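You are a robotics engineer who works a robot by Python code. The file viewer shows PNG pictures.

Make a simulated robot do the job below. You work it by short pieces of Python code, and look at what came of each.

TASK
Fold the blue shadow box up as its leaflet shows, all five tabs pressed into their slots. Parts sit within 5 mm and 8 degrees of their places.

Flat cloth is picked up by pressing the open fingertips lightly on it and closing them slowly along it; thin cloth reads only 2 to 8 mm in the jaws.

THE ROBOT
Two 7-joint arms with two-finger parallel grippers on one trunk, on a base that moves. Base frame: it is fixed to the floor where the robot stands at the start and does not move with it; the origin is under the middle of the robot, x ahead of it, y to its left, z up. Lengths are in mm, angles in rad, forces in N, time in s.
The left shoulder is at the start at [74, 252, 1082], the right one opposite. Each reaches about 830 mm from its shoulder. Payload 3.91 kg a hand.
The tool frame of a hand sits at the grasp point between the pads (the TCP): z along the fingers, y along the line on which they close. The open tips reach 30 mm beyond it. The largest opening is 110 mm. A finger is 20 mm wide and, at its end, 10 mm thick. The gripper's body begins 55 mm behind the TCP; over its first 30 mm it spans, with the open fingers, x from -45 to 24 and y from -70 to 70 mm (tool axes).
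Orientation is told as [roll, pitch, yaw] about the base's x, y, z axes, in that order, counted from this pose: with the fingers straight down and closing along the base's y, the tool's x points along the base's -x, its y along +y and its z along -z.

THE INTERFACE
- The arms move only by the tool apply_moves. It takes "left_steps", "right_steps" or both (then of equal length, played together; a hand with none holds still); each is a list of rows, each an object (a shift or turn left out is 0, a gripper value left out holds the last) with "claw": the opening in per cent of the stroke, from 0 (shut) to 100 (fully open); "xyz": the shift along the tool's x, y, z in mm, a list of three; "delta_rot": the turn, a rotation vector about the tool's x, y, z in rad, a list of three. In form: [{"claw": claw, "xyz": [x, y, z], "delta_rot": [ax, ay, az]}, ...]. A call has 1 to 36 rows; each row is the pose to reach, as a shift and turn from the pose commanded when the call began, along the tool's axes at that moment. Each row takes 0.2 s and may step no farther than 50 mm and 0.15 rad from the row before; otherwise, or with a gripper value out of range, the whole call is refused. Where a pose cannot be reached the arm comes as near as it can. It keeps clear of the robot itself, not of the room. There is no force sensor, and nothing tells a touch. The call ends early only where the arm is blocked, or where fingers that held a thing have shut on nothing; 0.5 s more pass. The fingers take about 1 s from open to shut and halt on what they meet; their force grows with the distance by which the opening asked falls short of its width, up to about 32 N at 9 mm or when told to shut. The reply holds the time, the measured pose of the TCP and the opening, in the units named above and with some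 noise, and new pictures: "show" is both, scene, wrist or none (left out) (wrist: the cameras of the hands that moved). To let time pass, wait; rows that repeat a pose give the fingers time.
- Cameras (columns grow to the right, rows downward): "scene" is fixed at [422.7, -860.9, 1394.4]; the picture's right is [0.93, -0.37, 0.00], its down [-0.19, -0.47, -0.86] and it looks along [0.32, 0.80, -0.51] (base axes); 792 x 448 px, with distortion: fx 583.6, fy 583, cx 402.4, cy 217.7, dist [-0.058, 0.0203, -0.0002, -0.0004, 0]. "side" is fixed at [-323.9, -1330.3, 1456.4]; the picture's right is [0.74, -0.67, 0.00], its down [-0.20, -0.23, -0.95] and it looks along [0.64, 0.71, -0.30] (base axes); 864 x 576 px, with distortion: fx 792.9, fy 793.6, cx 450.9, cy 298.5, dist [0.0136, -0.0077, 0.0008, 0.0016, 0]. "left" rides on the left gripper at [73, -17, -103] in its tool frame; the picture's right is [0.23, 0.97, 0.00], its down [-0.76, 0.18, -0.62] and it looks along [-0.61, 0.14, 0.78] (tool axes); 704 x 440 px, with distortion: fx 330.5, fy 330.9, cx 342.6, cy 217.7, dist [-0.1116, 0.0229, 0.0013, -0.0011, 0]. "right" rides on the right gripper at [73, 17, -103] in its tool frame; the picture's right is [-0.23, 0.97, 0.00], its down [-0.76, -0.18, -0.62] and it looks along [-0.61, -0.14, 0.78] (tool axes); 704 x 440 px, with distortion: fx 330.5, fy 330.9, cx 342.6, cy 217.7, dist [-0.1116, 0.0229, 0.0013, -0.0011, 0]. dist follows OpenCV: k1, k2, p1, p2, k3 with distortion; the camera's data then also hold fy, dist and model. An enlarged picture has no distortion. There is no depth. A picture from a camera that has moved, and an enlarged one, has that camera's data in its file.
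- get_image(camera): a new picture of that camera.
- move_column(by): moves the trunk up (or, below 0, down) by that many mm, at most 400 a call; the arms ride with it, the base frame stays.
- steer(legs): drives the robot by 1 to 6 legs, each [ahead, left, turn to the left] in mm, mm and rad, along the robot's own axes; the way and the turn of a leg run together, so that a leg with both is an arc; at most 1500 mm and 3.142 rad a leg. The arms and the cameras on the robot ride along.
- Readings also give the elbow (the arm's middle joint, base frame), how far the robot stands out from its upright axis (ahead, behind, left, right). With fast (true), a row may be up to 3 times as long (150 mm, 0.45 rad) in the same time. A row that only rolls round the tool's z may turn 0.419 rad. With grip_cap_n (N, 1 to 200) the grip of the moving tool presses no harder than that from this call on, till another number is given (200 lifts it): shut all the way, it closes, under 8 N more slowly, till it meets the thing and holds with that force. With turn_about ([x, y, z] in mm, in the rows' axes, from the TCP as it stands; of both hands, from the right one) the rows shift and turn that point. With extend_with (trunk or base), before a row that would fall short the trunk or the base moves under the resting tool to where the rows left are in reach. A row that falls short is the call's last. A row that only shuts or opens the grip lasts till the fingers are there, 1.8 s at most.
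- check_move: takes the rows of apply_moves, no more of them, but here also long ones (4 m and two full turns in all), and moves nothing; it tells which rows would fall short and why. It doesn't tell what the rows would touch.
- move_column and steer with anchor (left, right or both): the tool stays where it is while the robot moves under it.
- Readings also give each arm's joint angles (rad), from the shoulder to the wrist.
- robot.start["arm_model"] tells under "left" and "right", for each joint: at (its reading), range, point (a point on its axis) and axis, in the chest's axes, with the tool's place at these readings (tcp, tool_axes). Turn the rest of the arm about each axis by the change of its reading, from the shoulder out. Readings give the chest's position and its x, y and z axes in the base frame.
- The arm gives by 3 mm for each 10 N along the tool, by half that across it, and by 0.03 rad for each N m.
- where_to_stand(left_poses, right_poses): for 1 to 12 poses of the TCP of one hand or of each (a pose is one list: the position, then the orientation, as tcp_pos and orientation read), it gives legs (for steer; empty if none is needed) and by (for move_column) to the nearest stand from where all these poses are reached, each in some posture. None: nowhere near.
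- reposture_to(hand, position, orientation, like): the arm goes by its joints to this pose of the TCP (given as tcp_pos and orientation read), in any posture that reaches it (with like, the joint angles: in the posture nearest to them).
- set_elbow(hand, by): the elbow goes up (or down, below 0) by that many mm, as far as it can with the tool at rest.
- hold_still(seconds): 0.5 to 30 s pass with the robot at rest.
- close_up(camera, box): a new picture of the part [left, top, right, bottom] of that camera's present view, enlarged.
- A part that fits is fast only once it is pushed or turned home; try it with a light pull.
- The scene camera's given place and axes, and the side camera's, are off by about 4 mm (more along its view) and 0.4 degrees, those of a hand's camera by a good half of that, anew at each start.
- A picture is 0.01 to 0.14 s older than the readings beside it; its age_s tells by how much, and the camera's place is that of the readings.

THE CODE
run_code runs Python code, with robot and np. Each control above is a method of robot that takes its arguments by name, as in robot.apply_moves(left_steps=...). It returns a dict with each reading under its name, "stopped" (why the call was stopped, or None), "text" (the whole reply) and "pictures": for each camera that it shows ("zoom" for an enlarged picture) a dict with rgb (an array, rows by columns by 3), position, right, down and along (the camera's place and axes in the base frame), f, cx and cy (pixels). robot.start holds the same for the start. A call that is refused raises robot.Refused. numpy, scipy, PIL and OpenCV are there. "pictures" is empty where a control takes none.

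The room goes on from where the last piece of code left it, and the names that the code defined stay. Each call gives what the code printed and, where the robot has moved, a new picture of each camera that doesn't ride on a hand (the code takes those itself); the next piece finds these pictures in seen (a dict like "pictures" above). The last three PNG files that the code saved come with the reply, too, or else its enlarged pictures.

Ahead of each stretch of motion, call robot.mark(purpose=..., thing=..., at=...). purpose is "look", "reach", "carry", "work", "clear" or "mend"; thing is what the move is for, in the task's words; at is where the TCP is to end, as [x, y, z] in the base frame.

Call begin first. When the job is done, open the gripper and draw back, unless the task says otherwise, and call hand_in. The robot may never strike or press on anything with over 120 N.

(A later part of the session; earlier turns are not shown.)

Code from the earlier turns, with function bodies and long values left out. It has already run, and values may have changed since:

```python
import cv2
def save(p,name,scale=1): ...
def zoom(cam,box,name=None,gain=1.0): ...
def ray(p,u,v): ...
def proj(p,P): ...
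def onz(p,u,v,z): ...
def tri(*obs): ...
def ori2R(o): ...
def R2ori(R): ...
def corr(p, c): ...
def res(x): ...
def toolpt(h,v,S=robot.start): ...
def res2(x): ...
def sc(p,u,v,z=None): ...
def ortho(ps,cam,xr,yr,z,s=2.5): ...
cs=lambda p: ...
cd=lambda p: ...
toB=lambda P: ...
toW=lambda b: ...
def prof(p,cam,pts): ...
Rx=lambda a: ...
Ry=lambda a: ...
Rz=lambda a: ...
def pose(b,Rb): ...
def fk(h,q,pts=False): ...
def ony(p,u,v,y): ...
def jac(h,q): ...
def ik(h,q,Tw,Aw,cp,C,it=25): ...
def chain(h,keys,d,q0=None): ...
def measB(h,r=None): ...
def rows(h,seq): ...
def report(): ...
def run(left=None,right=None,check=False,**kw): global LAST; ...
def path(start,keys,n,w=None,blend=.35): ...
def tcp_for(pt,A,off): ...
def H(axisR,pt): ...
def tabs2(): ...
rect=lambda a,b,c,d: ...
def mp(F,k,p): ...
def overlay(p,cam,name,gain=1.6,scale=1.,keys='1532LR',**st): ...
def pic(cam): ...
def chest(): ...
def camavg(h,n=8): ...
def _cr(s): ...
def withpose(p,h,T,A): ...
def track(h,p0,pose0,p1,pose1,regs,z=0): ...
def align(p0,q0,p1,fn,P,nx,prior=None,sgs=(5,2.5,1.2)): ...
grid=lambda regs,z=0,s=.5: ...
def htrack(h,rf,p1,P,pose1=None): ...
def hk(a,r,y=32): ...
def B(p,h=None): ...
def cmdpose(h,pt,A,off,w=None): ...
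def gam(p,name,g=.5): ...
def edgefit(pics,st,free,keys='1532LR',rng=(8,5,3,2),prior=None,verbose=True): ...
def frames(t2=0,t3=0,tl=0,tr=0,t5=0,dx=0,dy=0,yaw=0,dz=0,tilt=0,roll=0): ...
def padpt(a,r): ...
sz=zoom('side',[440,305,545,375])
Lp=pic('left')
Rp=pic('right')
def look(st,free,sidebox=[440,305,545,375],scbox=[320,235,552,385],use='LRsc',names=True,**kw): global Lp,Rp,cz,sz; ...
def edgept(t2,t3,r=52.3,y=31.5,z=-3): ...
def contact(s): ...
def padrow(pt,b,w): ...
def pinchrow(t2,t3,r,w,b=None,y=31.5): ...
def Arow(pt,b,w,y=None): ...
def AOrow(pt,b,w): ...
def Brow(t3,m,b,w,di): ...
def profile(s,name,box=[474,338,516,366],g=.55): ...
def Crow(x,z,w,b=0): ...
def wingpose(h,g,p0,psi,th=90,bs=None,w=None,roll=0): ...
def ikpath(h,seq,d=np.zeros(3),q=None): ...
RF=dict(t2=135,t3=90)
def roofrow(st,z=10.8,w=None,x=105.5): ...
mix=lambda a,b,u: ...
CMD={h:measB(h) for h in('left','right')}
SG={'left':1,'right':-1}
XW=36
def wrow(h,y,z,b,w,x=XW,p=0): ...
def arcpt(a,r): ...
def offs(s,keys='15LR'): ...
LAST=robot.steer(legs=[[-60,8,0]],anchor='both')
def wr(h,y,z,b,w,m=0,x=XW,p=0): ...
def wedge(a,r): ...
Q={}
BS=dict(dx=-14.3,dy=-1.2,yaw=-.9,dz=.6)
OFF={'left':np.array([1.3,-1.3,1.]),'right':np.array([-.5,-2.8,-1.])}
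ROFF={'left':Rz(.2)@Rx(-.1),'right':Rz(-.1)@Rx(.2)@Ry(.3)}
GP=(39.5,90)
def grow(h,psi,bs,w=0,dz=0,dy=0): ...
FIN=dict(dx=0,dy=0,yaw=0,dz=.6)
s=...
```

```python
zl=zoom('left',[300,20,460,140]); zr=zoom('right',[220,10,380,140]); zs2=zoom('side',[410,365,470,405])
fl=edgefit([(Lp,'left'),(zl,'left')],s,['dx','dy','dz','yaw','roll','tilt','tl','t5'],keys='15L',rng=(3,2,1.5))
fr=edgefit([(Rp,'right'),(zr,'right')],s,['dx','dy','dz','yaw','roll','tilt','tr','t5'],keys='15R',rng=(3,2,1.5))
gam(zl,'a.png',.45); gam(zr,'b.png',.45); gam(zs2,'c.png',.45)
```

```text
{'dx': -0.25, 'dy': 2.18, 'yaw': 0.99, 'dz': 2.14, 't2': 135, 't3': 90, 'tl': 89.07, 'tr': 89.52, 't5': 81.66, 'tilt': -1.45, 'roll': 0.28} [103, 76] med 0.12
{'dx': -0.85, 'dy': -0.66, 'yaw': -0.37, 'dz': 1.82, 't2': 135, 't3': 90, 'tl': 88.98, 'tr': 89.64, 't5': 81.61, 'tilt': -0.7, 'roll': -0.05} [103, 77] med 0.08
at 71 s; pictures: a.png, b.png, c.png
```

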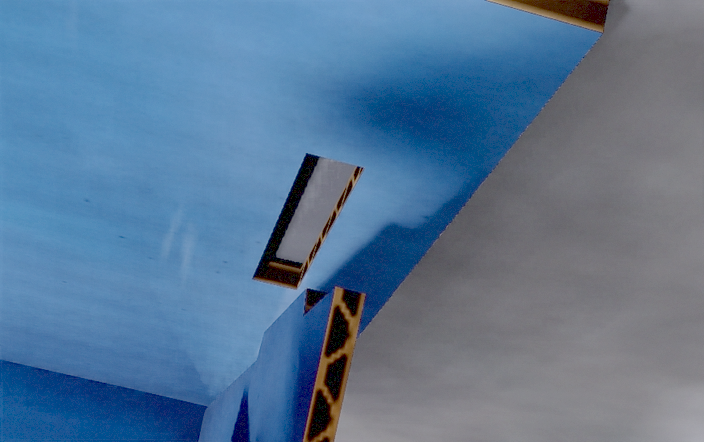

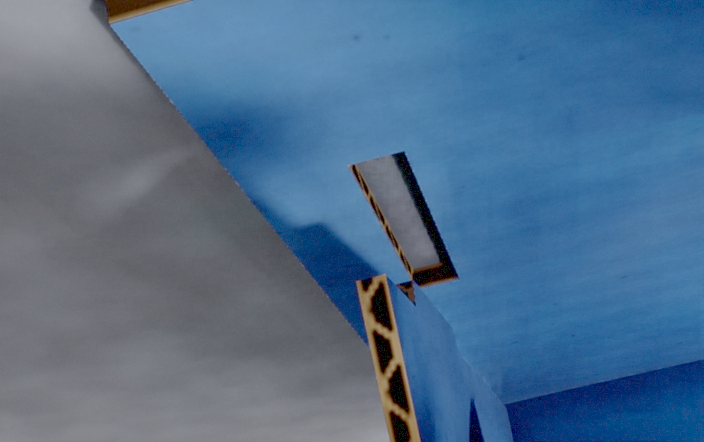

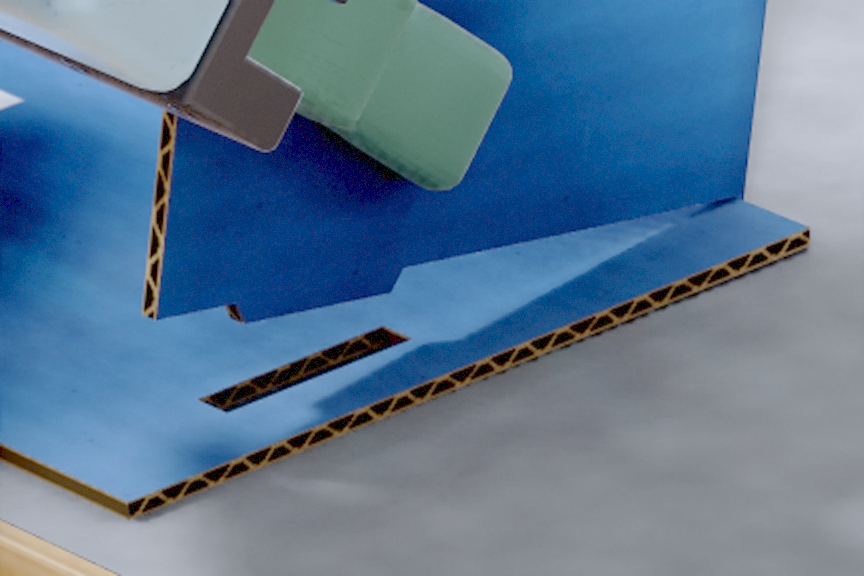

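```python
OFF['left']=OFF['left']+[0,1.3,.3]; OFF['right']=OFF['right']+[0,-.6,0]
ROFF['left']=Rz(.6)@ROFF['left']; ROFF['right']=Rz(-.4)@ROFF['right']
for h in SG: Q[h]=[grow(h,ps,FIN,dz=.3) for ps in(84,86,87.3)]
robot.mark(purpose='work',thing='tabs of wings 4',at=list(toW(Q['left'][-1][0])))
r=run(left=Q['left'],right=Q['right'])
def tabs(t5):
    global zl,zr,zs2,Lp,Rp
    Lp=pic('left');Rp=pic('right'); zl=zoom('left',[310,50,430,140]); zr=zoom('right',[255,45,375,140]); zs2=zoom('side',[410,365,470,405])
    s={**FIN,**RF,'tl':90,'tr':90,'t5':t5}
    fl=edgefit([(Lp,'left'),(zl,'left')],s,['dx','dy','dz','yaw','roll','tilt','tl','t5'],keys='15L',rng=(8,5,3,2,1.5))
    fr=edgefit([(Rp,'right'),(zr,'right')],s,['dx','dy','dz','yaw','roll','tilt','tr','t5'],keys='15R',rng=(8,5,3,2,1.5))
    gam(zl,'a.png',.45); gam(zr,'b.png',.45); gam(zs2,'c.png',.45)
tabs(87)
```

```text
t 71.5 stopped: None
left at [-89.  100.2  41.5] err [ 0.4 -0.8 -0.3] rot err [-0.  -0.1 -0.6] w 2.2 q [2.03, 0.43, -2.06, 2.4, 0.27, -1.82, 2.11]
right at [-88.7 -99.4  43.8] err [-1.1 -1.8 -0.3] rot err [-0.   0.1  0.5] w 2.3 q [2.15, 0.41, -2.16, 2.4, 0.29, -1.7, 2.17]
{'dx': -0.0, 'dy': 1.79, 'yaw': 1.36, 'dz': 0.2, 't2': 135, 't3': 90, 'tl': 89.87, 'tr': 90, 't5': 87.23, 'roll': 0.78, 'tilt': -1.62} [130, 76] med 0.10
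{'dx': -2.19, 'dy': 0.18, 'yaw': -0.88, 'dz': 2.58, 't2': 135, 't3': 90, 'tl': 90, 'tr': 89.87, 't5': 87.23, 'roll': -0.27, 'tilt': -0.96} [108, 71] med 0.06
at 72 s; pictures: scene, side, a.png, b.png, c.png
```

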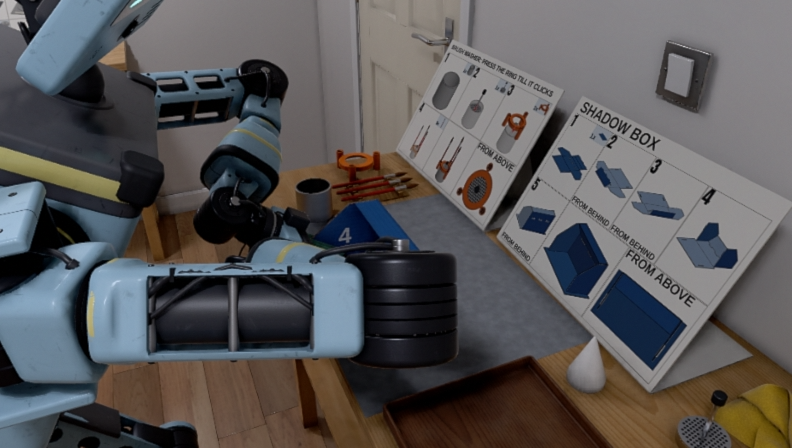

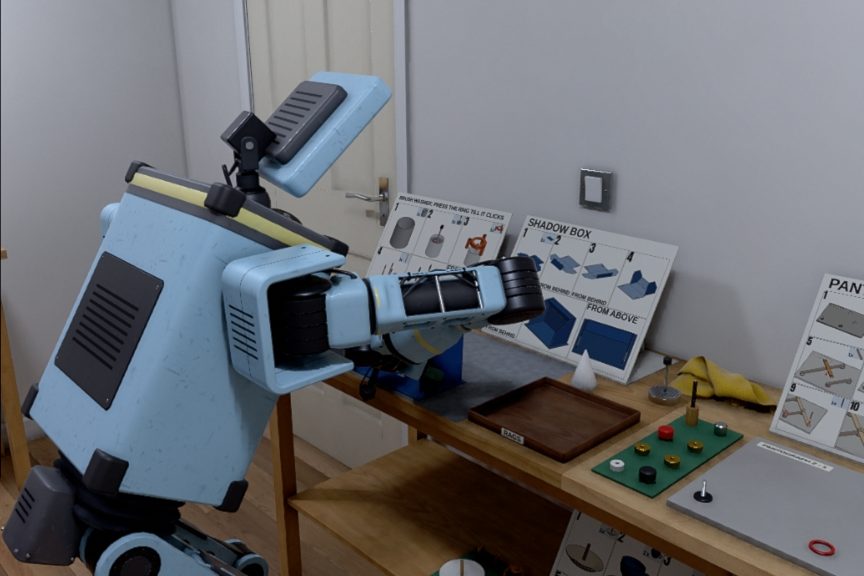

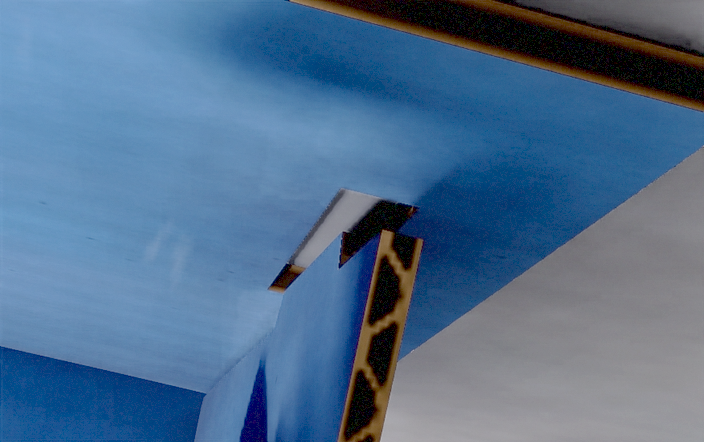

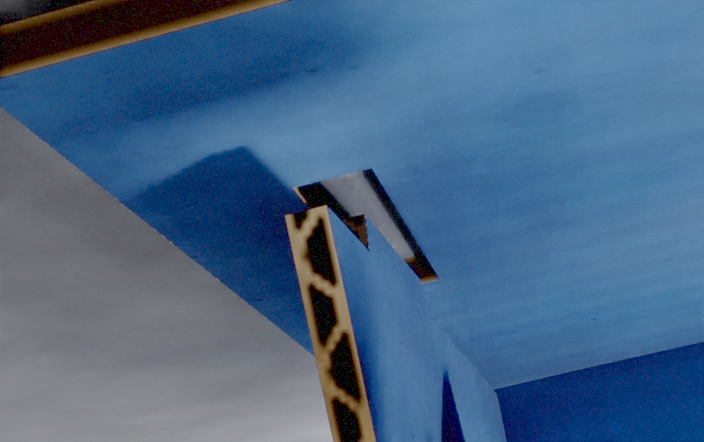

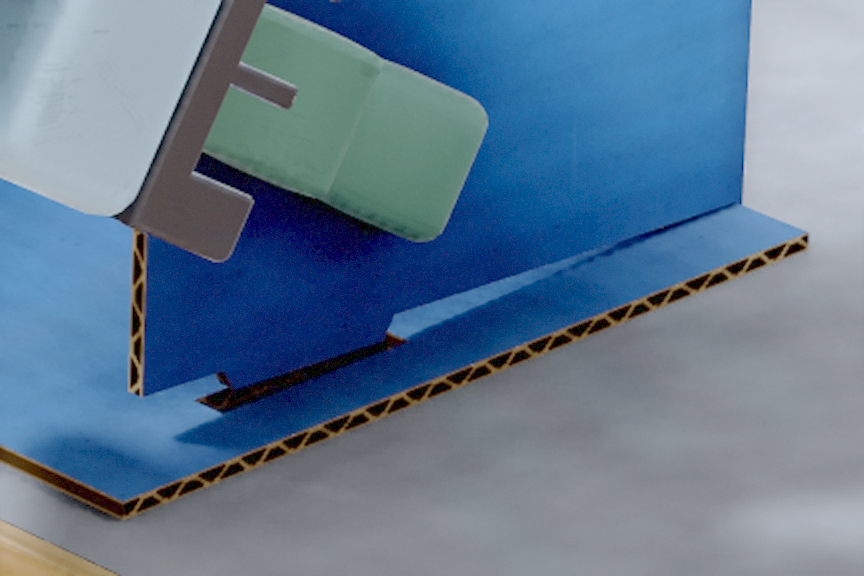

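```python
for h in SG: Q[h]=[grow(h,ps,FIN,dz=dz) for ps,dz in((88.7,0),(90,-.5),(90.3,-2),(90.3,-3.7))]
robot.mark(purpose='work',thing='tabs of wings 4',at=list(toW(Q['left'][-1][0])))
r=run(left=Q['left'],right=Q['right'])
tabs(90)
```

```text
t 72.5 stopped: None
left at [-91.  101.   36.8] err [ 0.5 -0.   3.6] rot err [-0.  -0.1 -0.7] w 2.2 q [2.01, 0.41, -2.1, 2.4, 0.19, -1.86, 2.13]
right at [ -90.5 -100.    37.2] err [-0.8 -2.4  1.7] rot err [-0.1 -0.1  0.5] w 2.3 q [2.12, 0.39, -2.2, 2.4, 0.21, -1.75, 2.19]
{'dx': 0.91, 'dy': 2.57, 'yaw': 0.93, 'dz': 0.47, 't2': 135, 't3': 90, 'tl': 89.97, 'tr': 90, 't5': 88.49, 'roll': 0.35, 'tilt': -0.64} [112, 66] med 0.07
{'dx': -0.98, 'dy': 0.62, 'yaw': 0.1, 'dz': 1.85, 't2': 135, 't3': 90, 'tl': 90, 'tr': 89.72, 't5': 82.28, 'roll': -0.15, 'tilt': 0.27} [106, 66] med 0.04
at 73 s; pictures: scene, side, a.png, b.png, c.png
```

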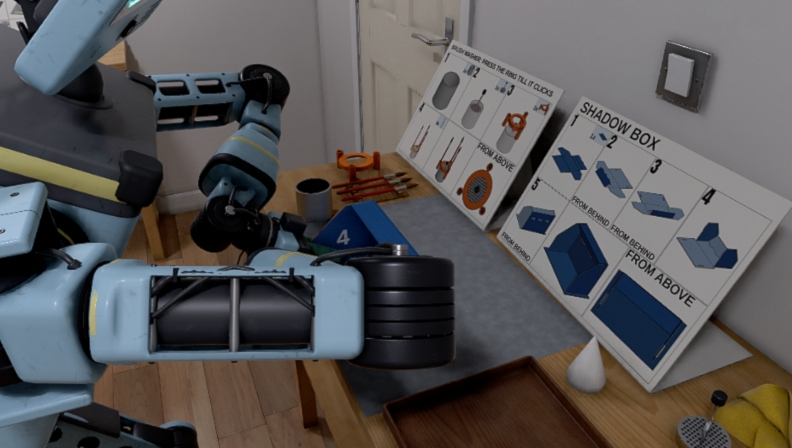

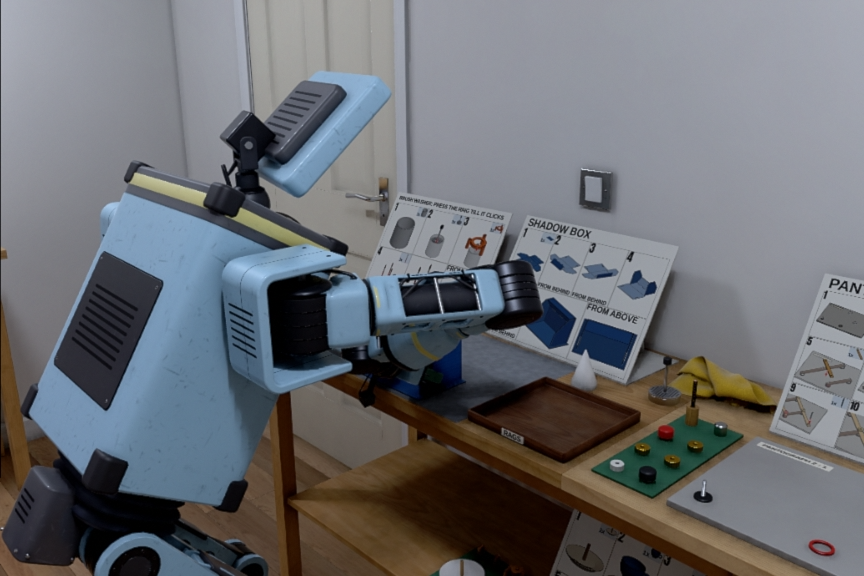

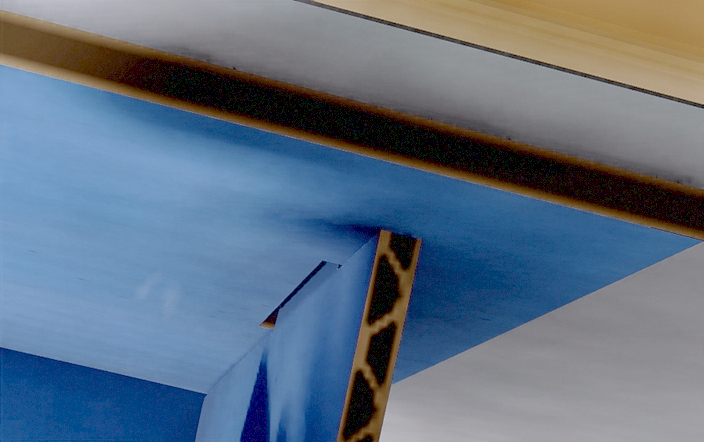

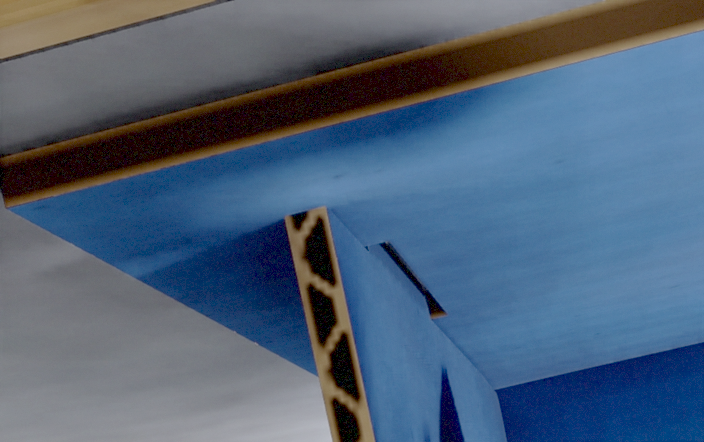

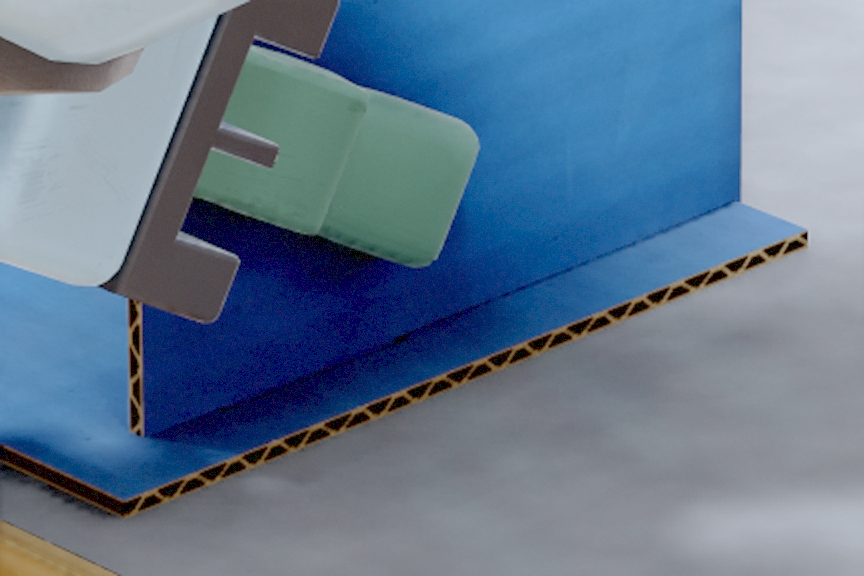

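```python
for h in SG: Q[h]=[grow(h,90,FIN,dz=dz) for dz in(0,3.5,6)]
robot.mark(purpose='work',thing='tabs of wings 4',at=list(toW(Q['left'][-1][0])))
r=run(left=Q['left'],right=Q['right'])
gam(zoom('left',[310,50,430,140]),'a.png',.45); gam(zoom('right',[255,45,375,140]),'b.png',.45); gam(zoom('side',[410,365,470,405]),'c.png',.45)
```

```text
t 73.6 stopped: None
left at [-89.5  98.9  45.9] err [ 1.8 -2.1  2.6] rot err [ 0.4 -0.  -0.5] w 2.2 q [2.02, 0.4, -2.08, 2.4, 0.22, -1.88, 2.12]
right at [-88.8 -99.6  43.3] err [ 0.7 -2.  -2.3] rot err [0.2 0.1 0.7] w 2.3 q [2.14, 0.39, -2.19, 2.41, 0.23, -1.74, 2.2]
at 74 s; pictures: scene, side, a.png, b.png, c.png
```

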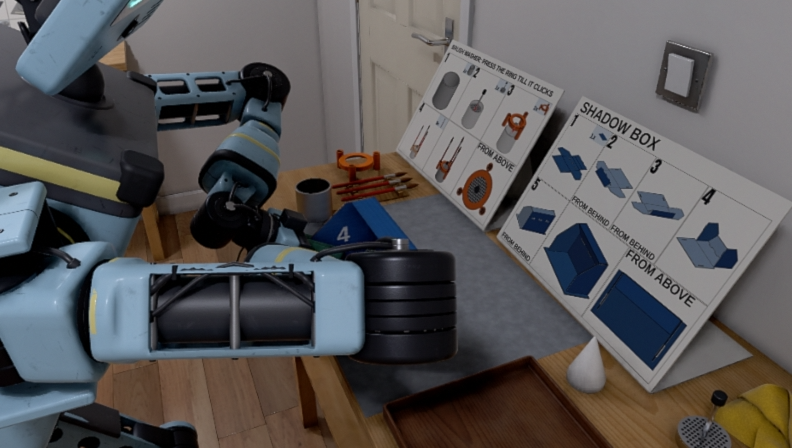

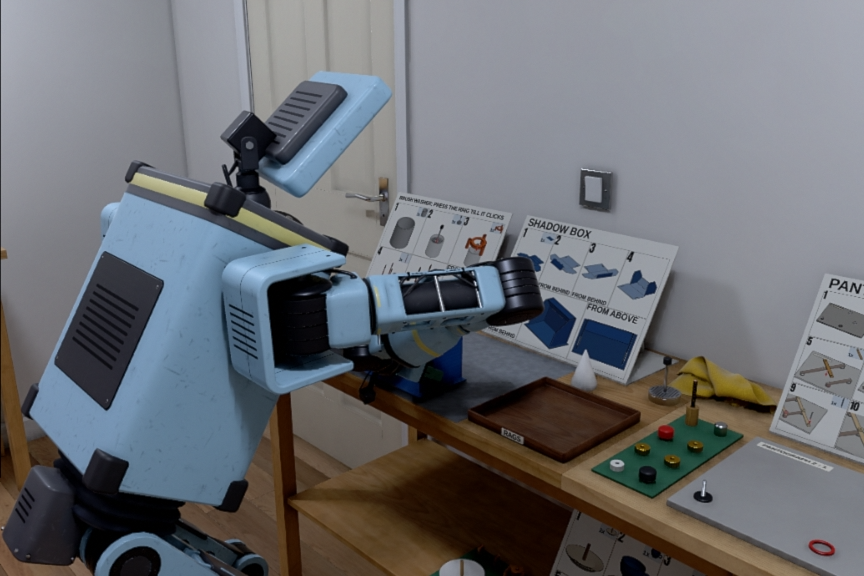

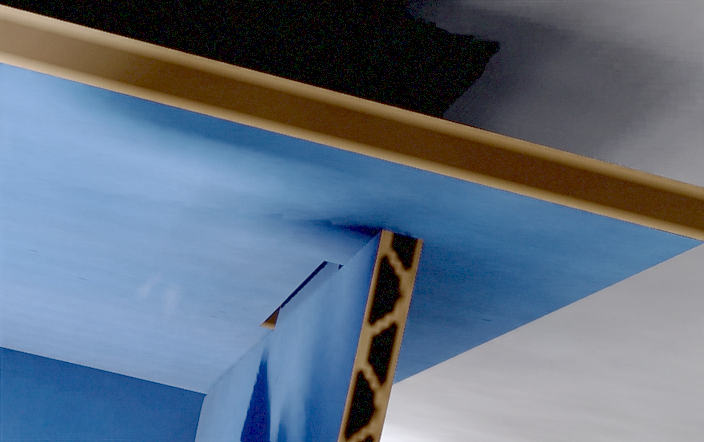

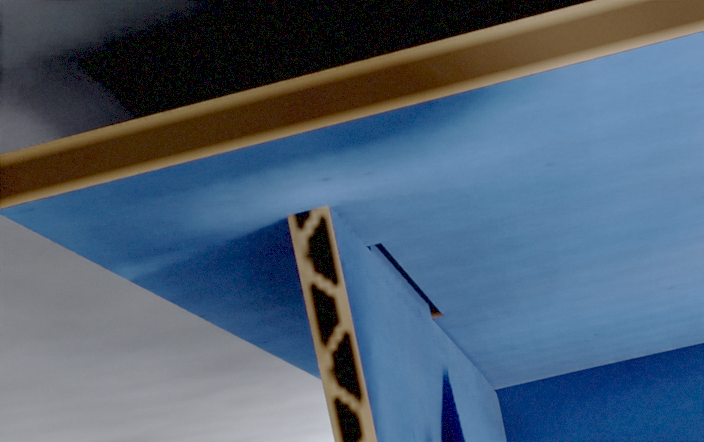

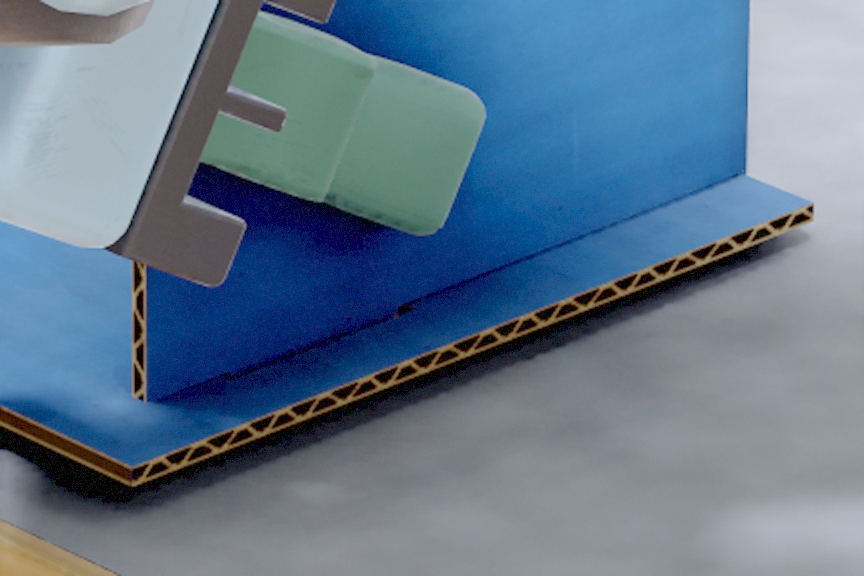

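```python
for h in SG: Q[h]=[grow(h,90,FIN,w,dz=dz) for dz,w in((3,0),(0,0),(-1.5,0),(-1.5,30))]
robot.mark(purpose='clear',thing='blue shadow box',at=list(toW(Q['left'][-1][0])))
r=run(left=Q['left'],right=Q['right'])
gam(zoom('left',[310,50,430,140]),'a.png',.45); gam(zoom('right',[255,45,375,140]),'b.png',.45); gam(zoom('side',[410,365,470,405]),'c.png',.45)
```

```text
t 74.9 stopped: None
left at [-89.4 101.8  37.1] err [1.9 0.8 1.3] rot err [ 0.1  0.  -0.3] w 30.4 q [2.0, 0.41, -2.09, 2.39, 0.2, -1.87, 2.12]
right at [ -89.5 -100.2   36.6] err [ 0.  -2.6 -1.5] rot err [-0.1 -0.1 -0.1] w 30.3 q [2.12, 0.38, -2.2, 2.39, 0.22, -1.75, 2.2]
at 75 s; pictures: scene, side, a.png, b.png, c.png
```

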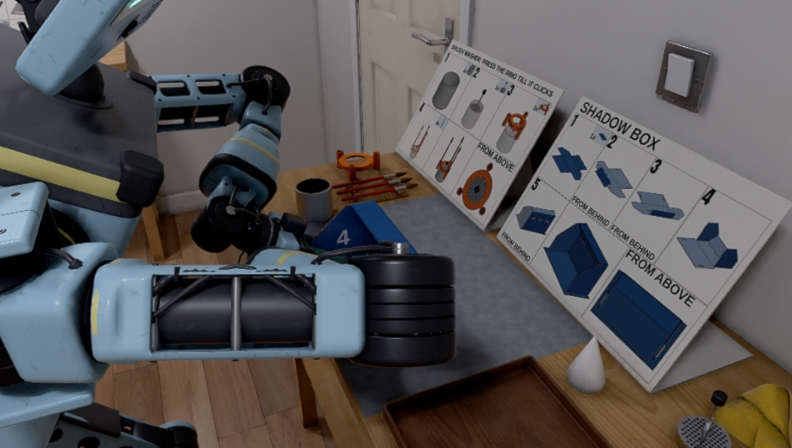

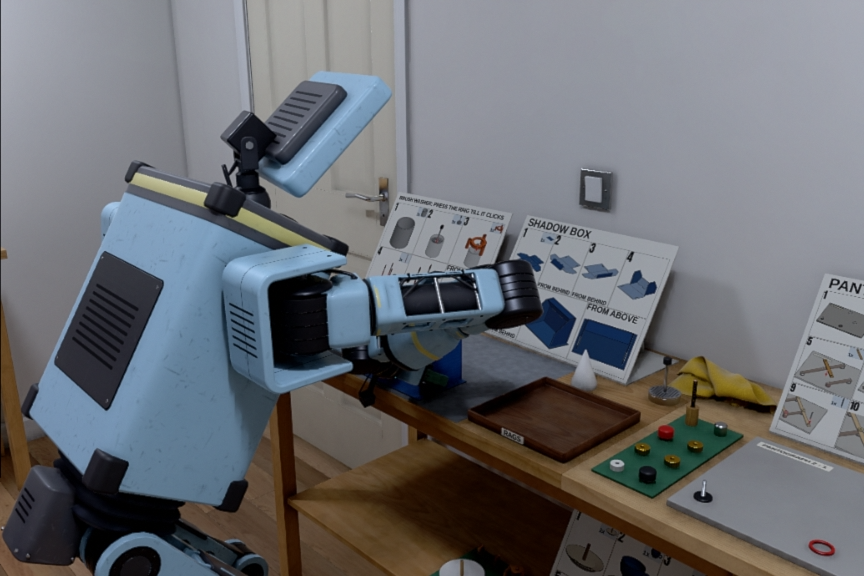

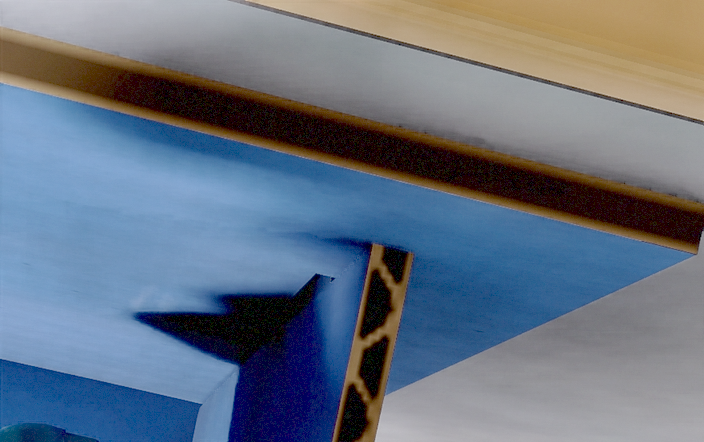

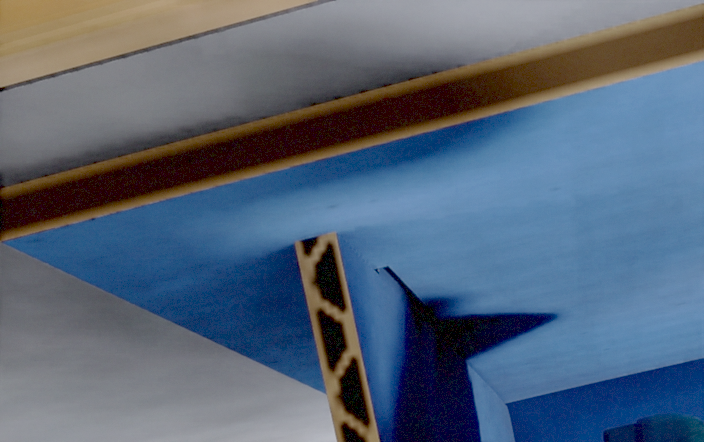

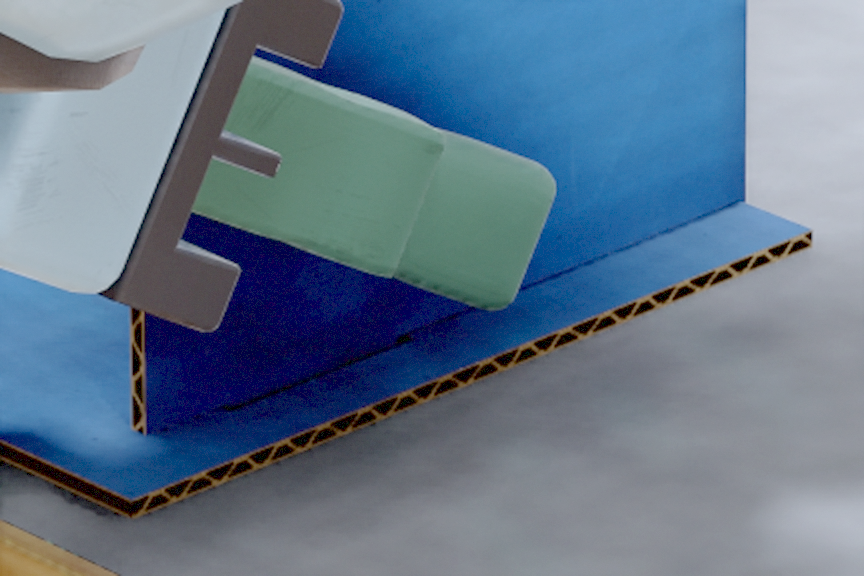

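```python
zl=zoom('left',[340,85,400,125]); zr=zoom('right',[290,82,350,122]); gam(zl,'a.png',.4); gam(zr,'b.png',.4)
zs3=zoom('side',[414,384,444,404]); gam(zs3,'c.png',.35)
```

```text
at 75 s; pictures: a.png, b.png, c.png
```

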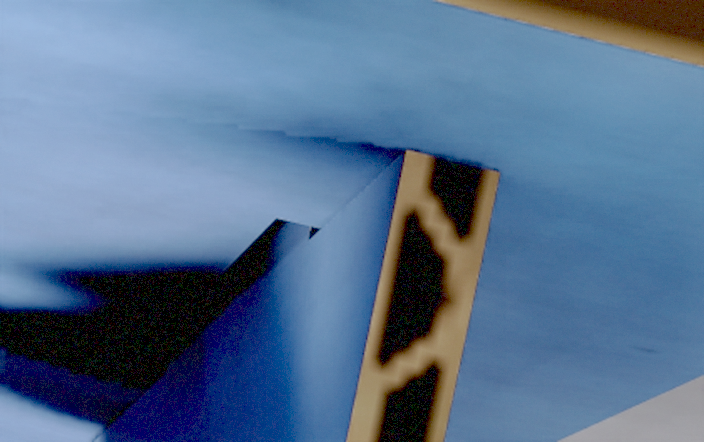

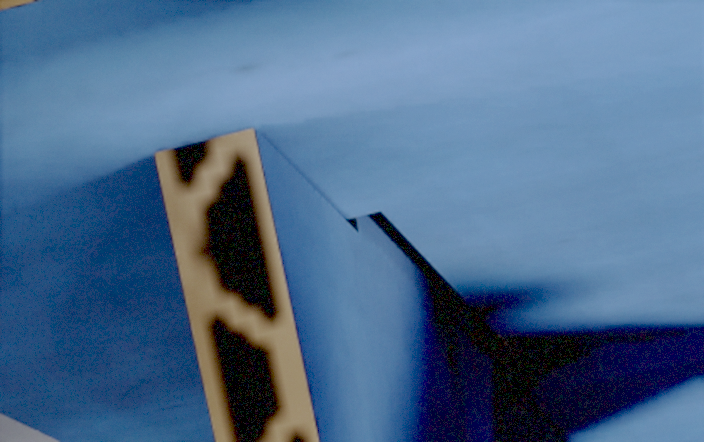

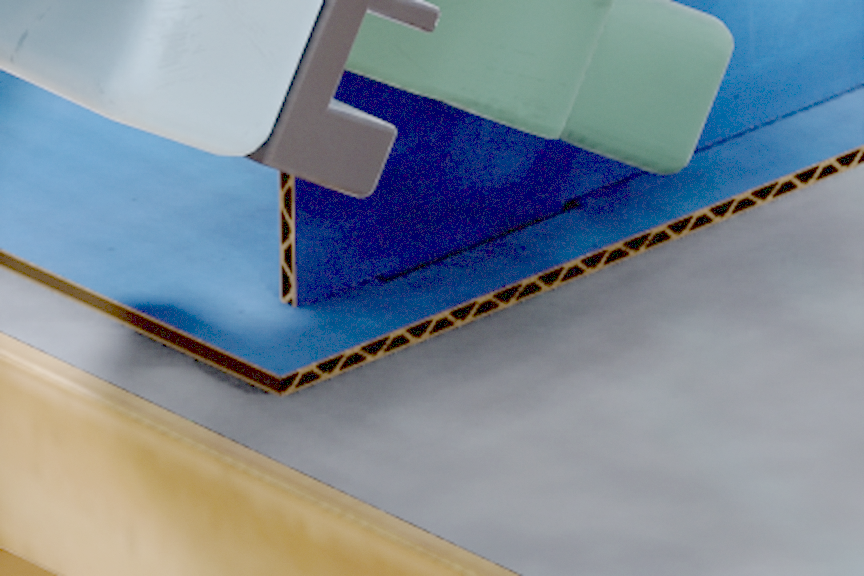

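```python
for h in SG:
    T0,A0=CMD[h]; y=T0[1]
    k1=(tcp_for([-100,y,50],Ry(-48),[0,0,30]),Ry(-48)); k2=(tcp_for([-135,y,90],Ry(-33),[0,0,30]),Ry(-33)); k3=(tcp_for([-140,y+SG[h]*110,170],Ry(-15),[0,0,30]),Ry(-15))
    Q[h]=path(CMD[h],[k1,k2,k3],12,[40]*7+[110]*5)
run(left=Q['left'],right=Q['right'],check=True)
```

```text
left hand would fall short: row 4, 5, 6, 7, 8, 9, 10, 11, 12 (row 4: joint 4 at its end (1 is at the shoulder); short by 18.0 mm and 0.087 rad; another posture of the arm reaches the last pose; with extend_with the robot looks for a place from which the rows are in reach)
right hand would fall short: row 4, 5, 6, 7, 8, 9, 10, 11, 12 (row 4: joint 4 at its end (1 is at the shoulder); short by 17.0 mm and 0.087 rad; another posture of the arm reaches the last pose; with extend_with the robot looks for a place from which the rows are in reach)
at 75 s; pictures: scene, side
```

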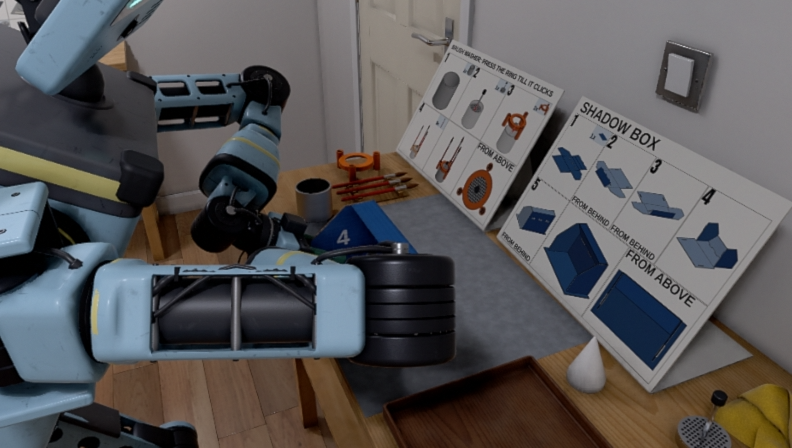

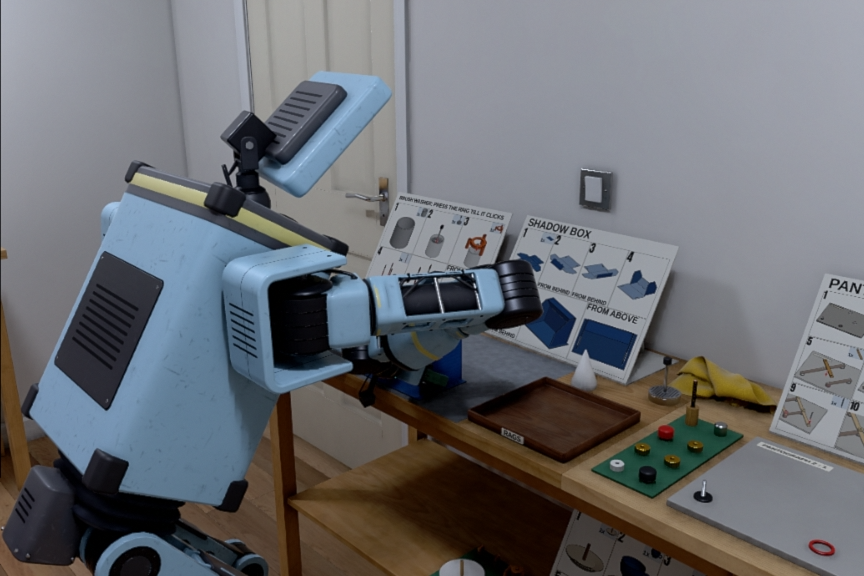

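```python
for h in SG:
    T0,A0=CMD[h]; y=T0[1]
    ks=[(tcp_for(p,Ry(a),[0,0,30]),Ry(a)) for p,a in(([-78,y,52],-36),([-105,y,108],-14),([-95,y+SG[h]*25,150],-6),([-70,y+SG[h]*120,185],0))]
    Q[h]=path(CMD[h],ks,14,[40]*9+[110]*5)
run(left=Q['left'],right=Q['right'],check=True)
```

```text
every row is in reach
at 75 s; pictures: scene, side
```

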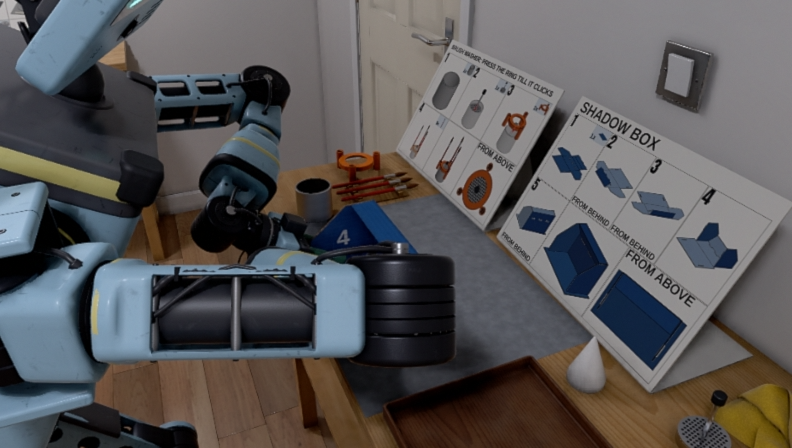

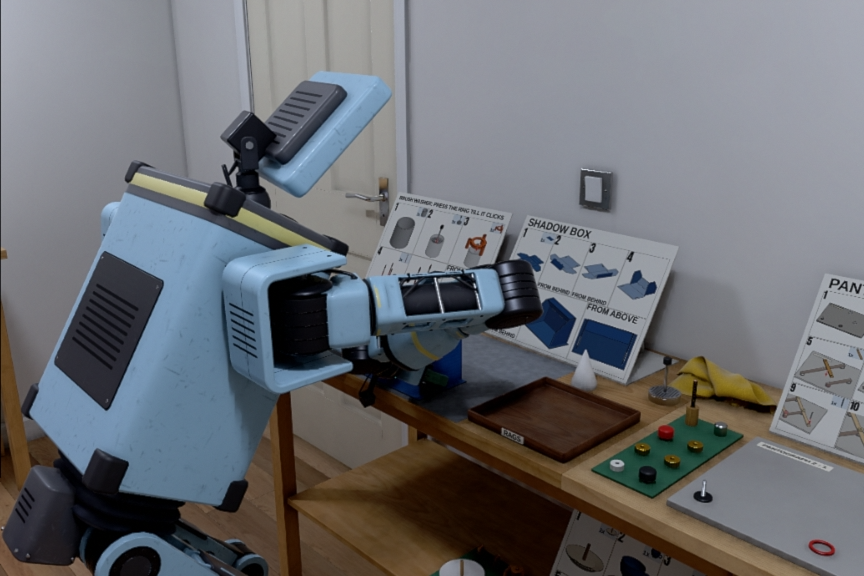

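```python
robot.mark(purpose='clear',thing='blue shadow box',at=list(toW(Q['left'][-1][0])))
r=run(left=Q['left'],right=Q['right'])
s=look({**FIN,'t2':136,'t3':90,'tl':90,'tr':90,'t5':90},['dx','dy','yaw','tl','tr','t5','t3'],sidebox=[335,295,495,410],scbox=[270,190,460,365],rng=(6,3,2),names=False)
gam(sz,'a.png',.55); overlay(sz,'side','b.png',2.2,**s); gam(cz,'c.png',.55)
```

```text
t 78.8 stopped: None
left at [-70.7 220.3 217.1] err [-0.7 -0.7  2.1] rot err [ 0.   0.2 -0.2] w 110.0 q [2.3, 0.86, -1.42, 2.01, 1.82, -1.79, 1.21]
right at [ -69.5 -218.8  215. ] err [ 0.5 -1.2 -0. ] rot err [-0.2 -0.3  0. ] w 110.0 q [2.49, 0.84, -1.67, 1.96, 1.87, -1.65, 1.08]
{'dx': 0.19, 'dy': 0.95, 'yaw': 0.49, 'dz': 0.6, 't2': 136, 't3': 95.44, 'tl': 89.51, 'tr': 90.73, 't5': 89.01} [175, 144, 468, 54] med 0.36
at 79 s; pictures: scene, side, a.png, b.png, c.png
```

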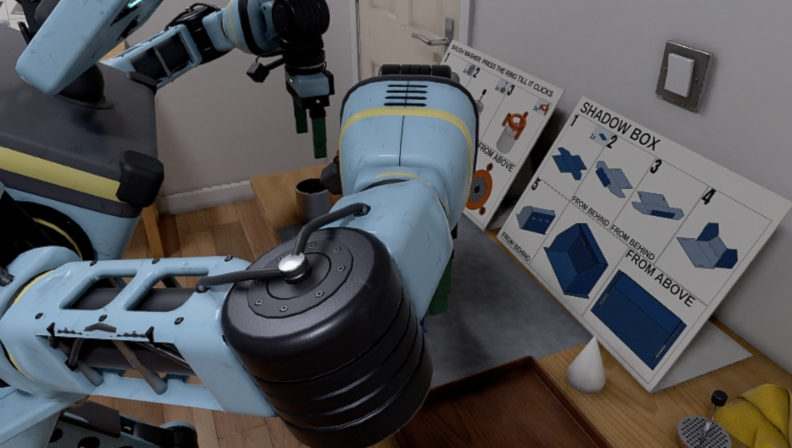

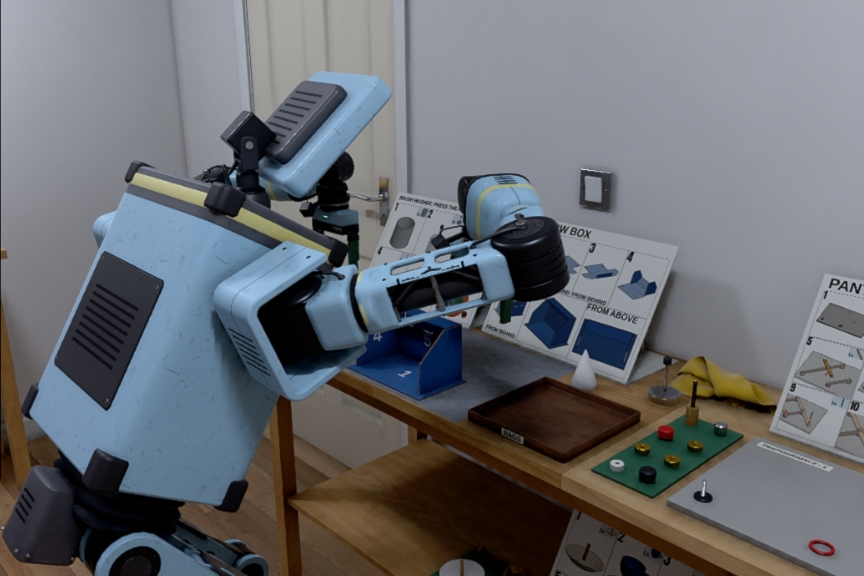

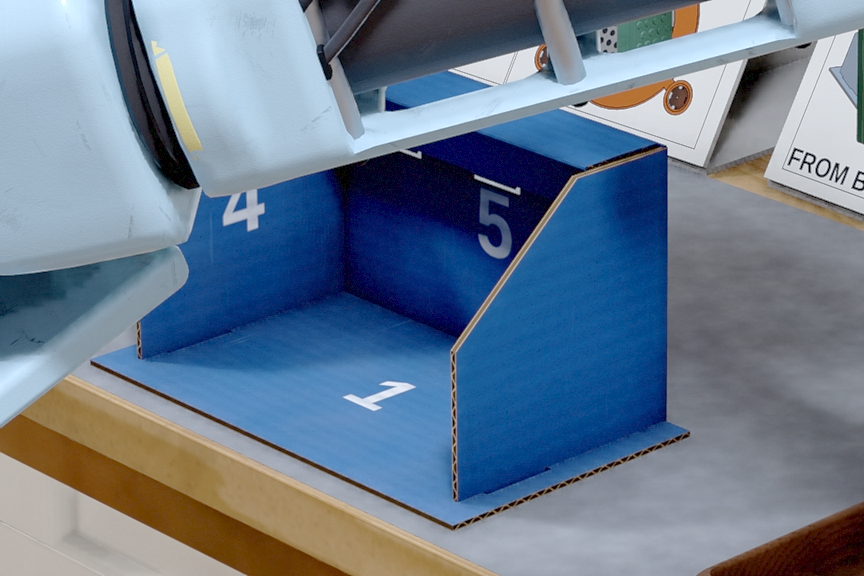

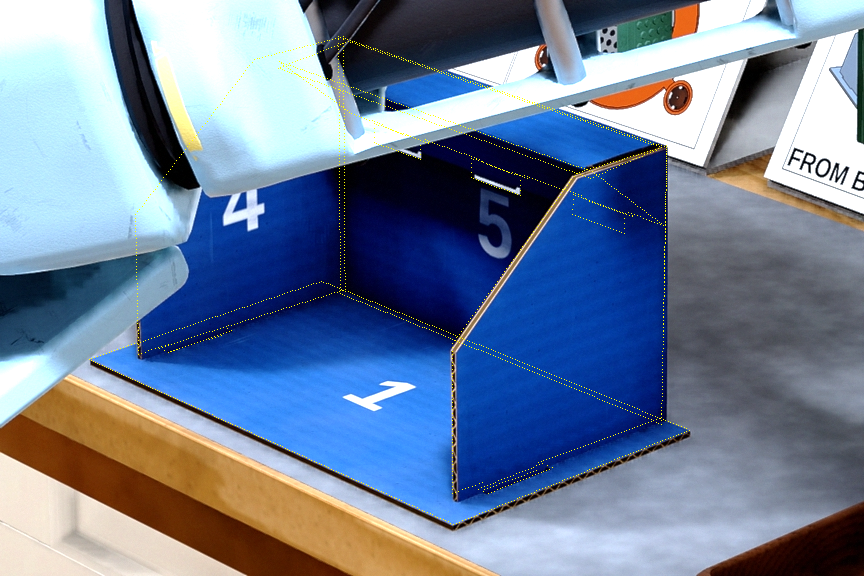

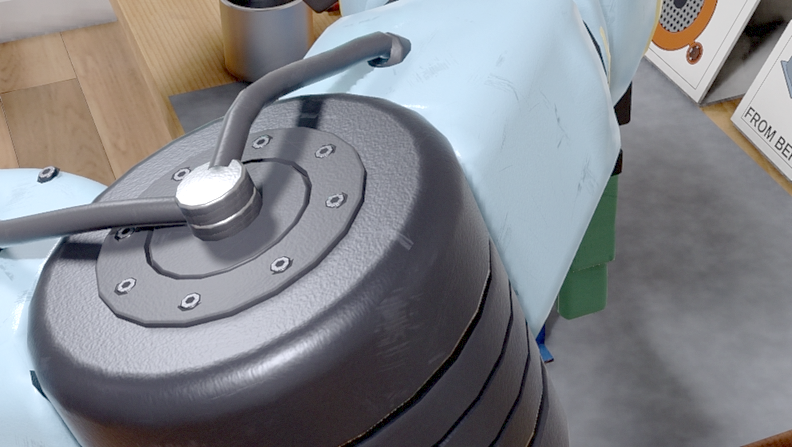

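```python
nom={**s,'t2':136,'t3':90,'tl':90,'tr':90,'t5':90}
p=zoom('side',[412,312,470,350]); overlay(p,'side','a.png',2.6,keys='532R',**nom)
gam(zoom('left',[0,40,380,300]),'b.png',.55)
a=robot.start['pictures']['side']['rgb']; b=pic('side')['rgb']; c0=robot.start['pictures']['scene']['rgb']; c1=pic('scene')['rgb']
for n,i0,i1,(l,t,r_,bt) in[('tray',a,b,(465,375,645,465)),('cone',a,b,(565,345,605,392)),('leaflet',a,b,(580,235,680,345)),('cup',c0,c1,(292,175,324,215)),('other leaflet',c0,c1,(485,70,568,200))]:
    g=lambda i:cv2.cvtColor(i[t:bt,l:r_],cv2.COLOR_RGB2GRAY).astype(np.float32); m=cv2.matchTemplate(cv2.cvtColor(i1[t-6:bt+6,l-6:r_+6],cv2.COLOR_RGB2GRAY).astype(np.float32),g(i0),cv2.TM_CCOEFF_NORMED); print(n,np.array(np.unravel_index(m.argmax(),m.shape))-6,round(float(m.max()),2))
```

```text
tray [0 0] 0.94
cone [0 0] 1.0
leaflet [0 0] 1.0
cup [0 0] 0.92
other leaflet [0 0] 1.0
at 79 s; pictures: a.png, b.png
```

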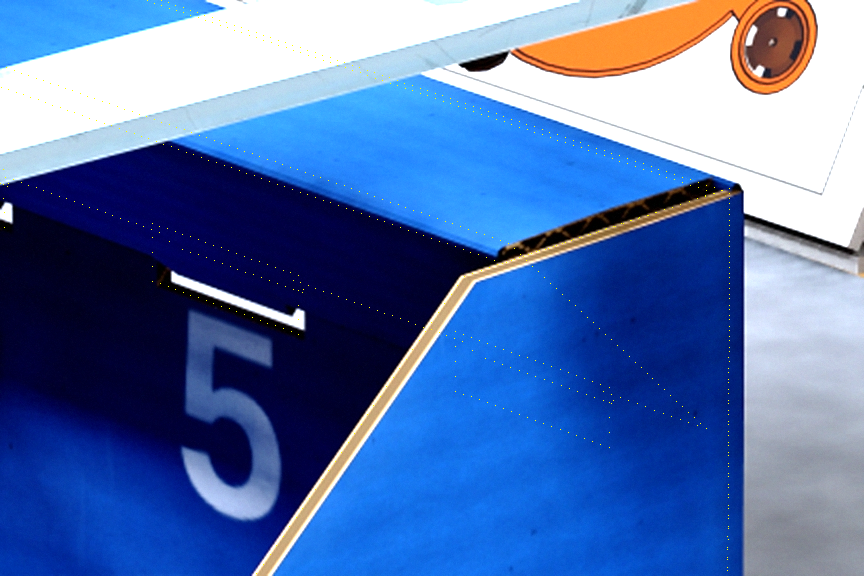

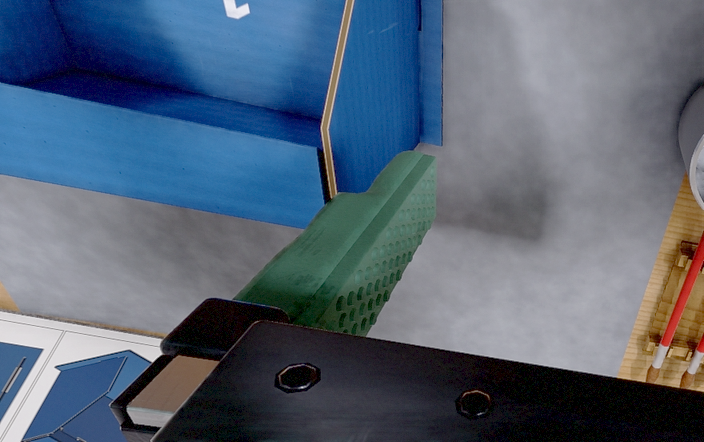

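Request:
hand_in()

```text
Handed in.
```

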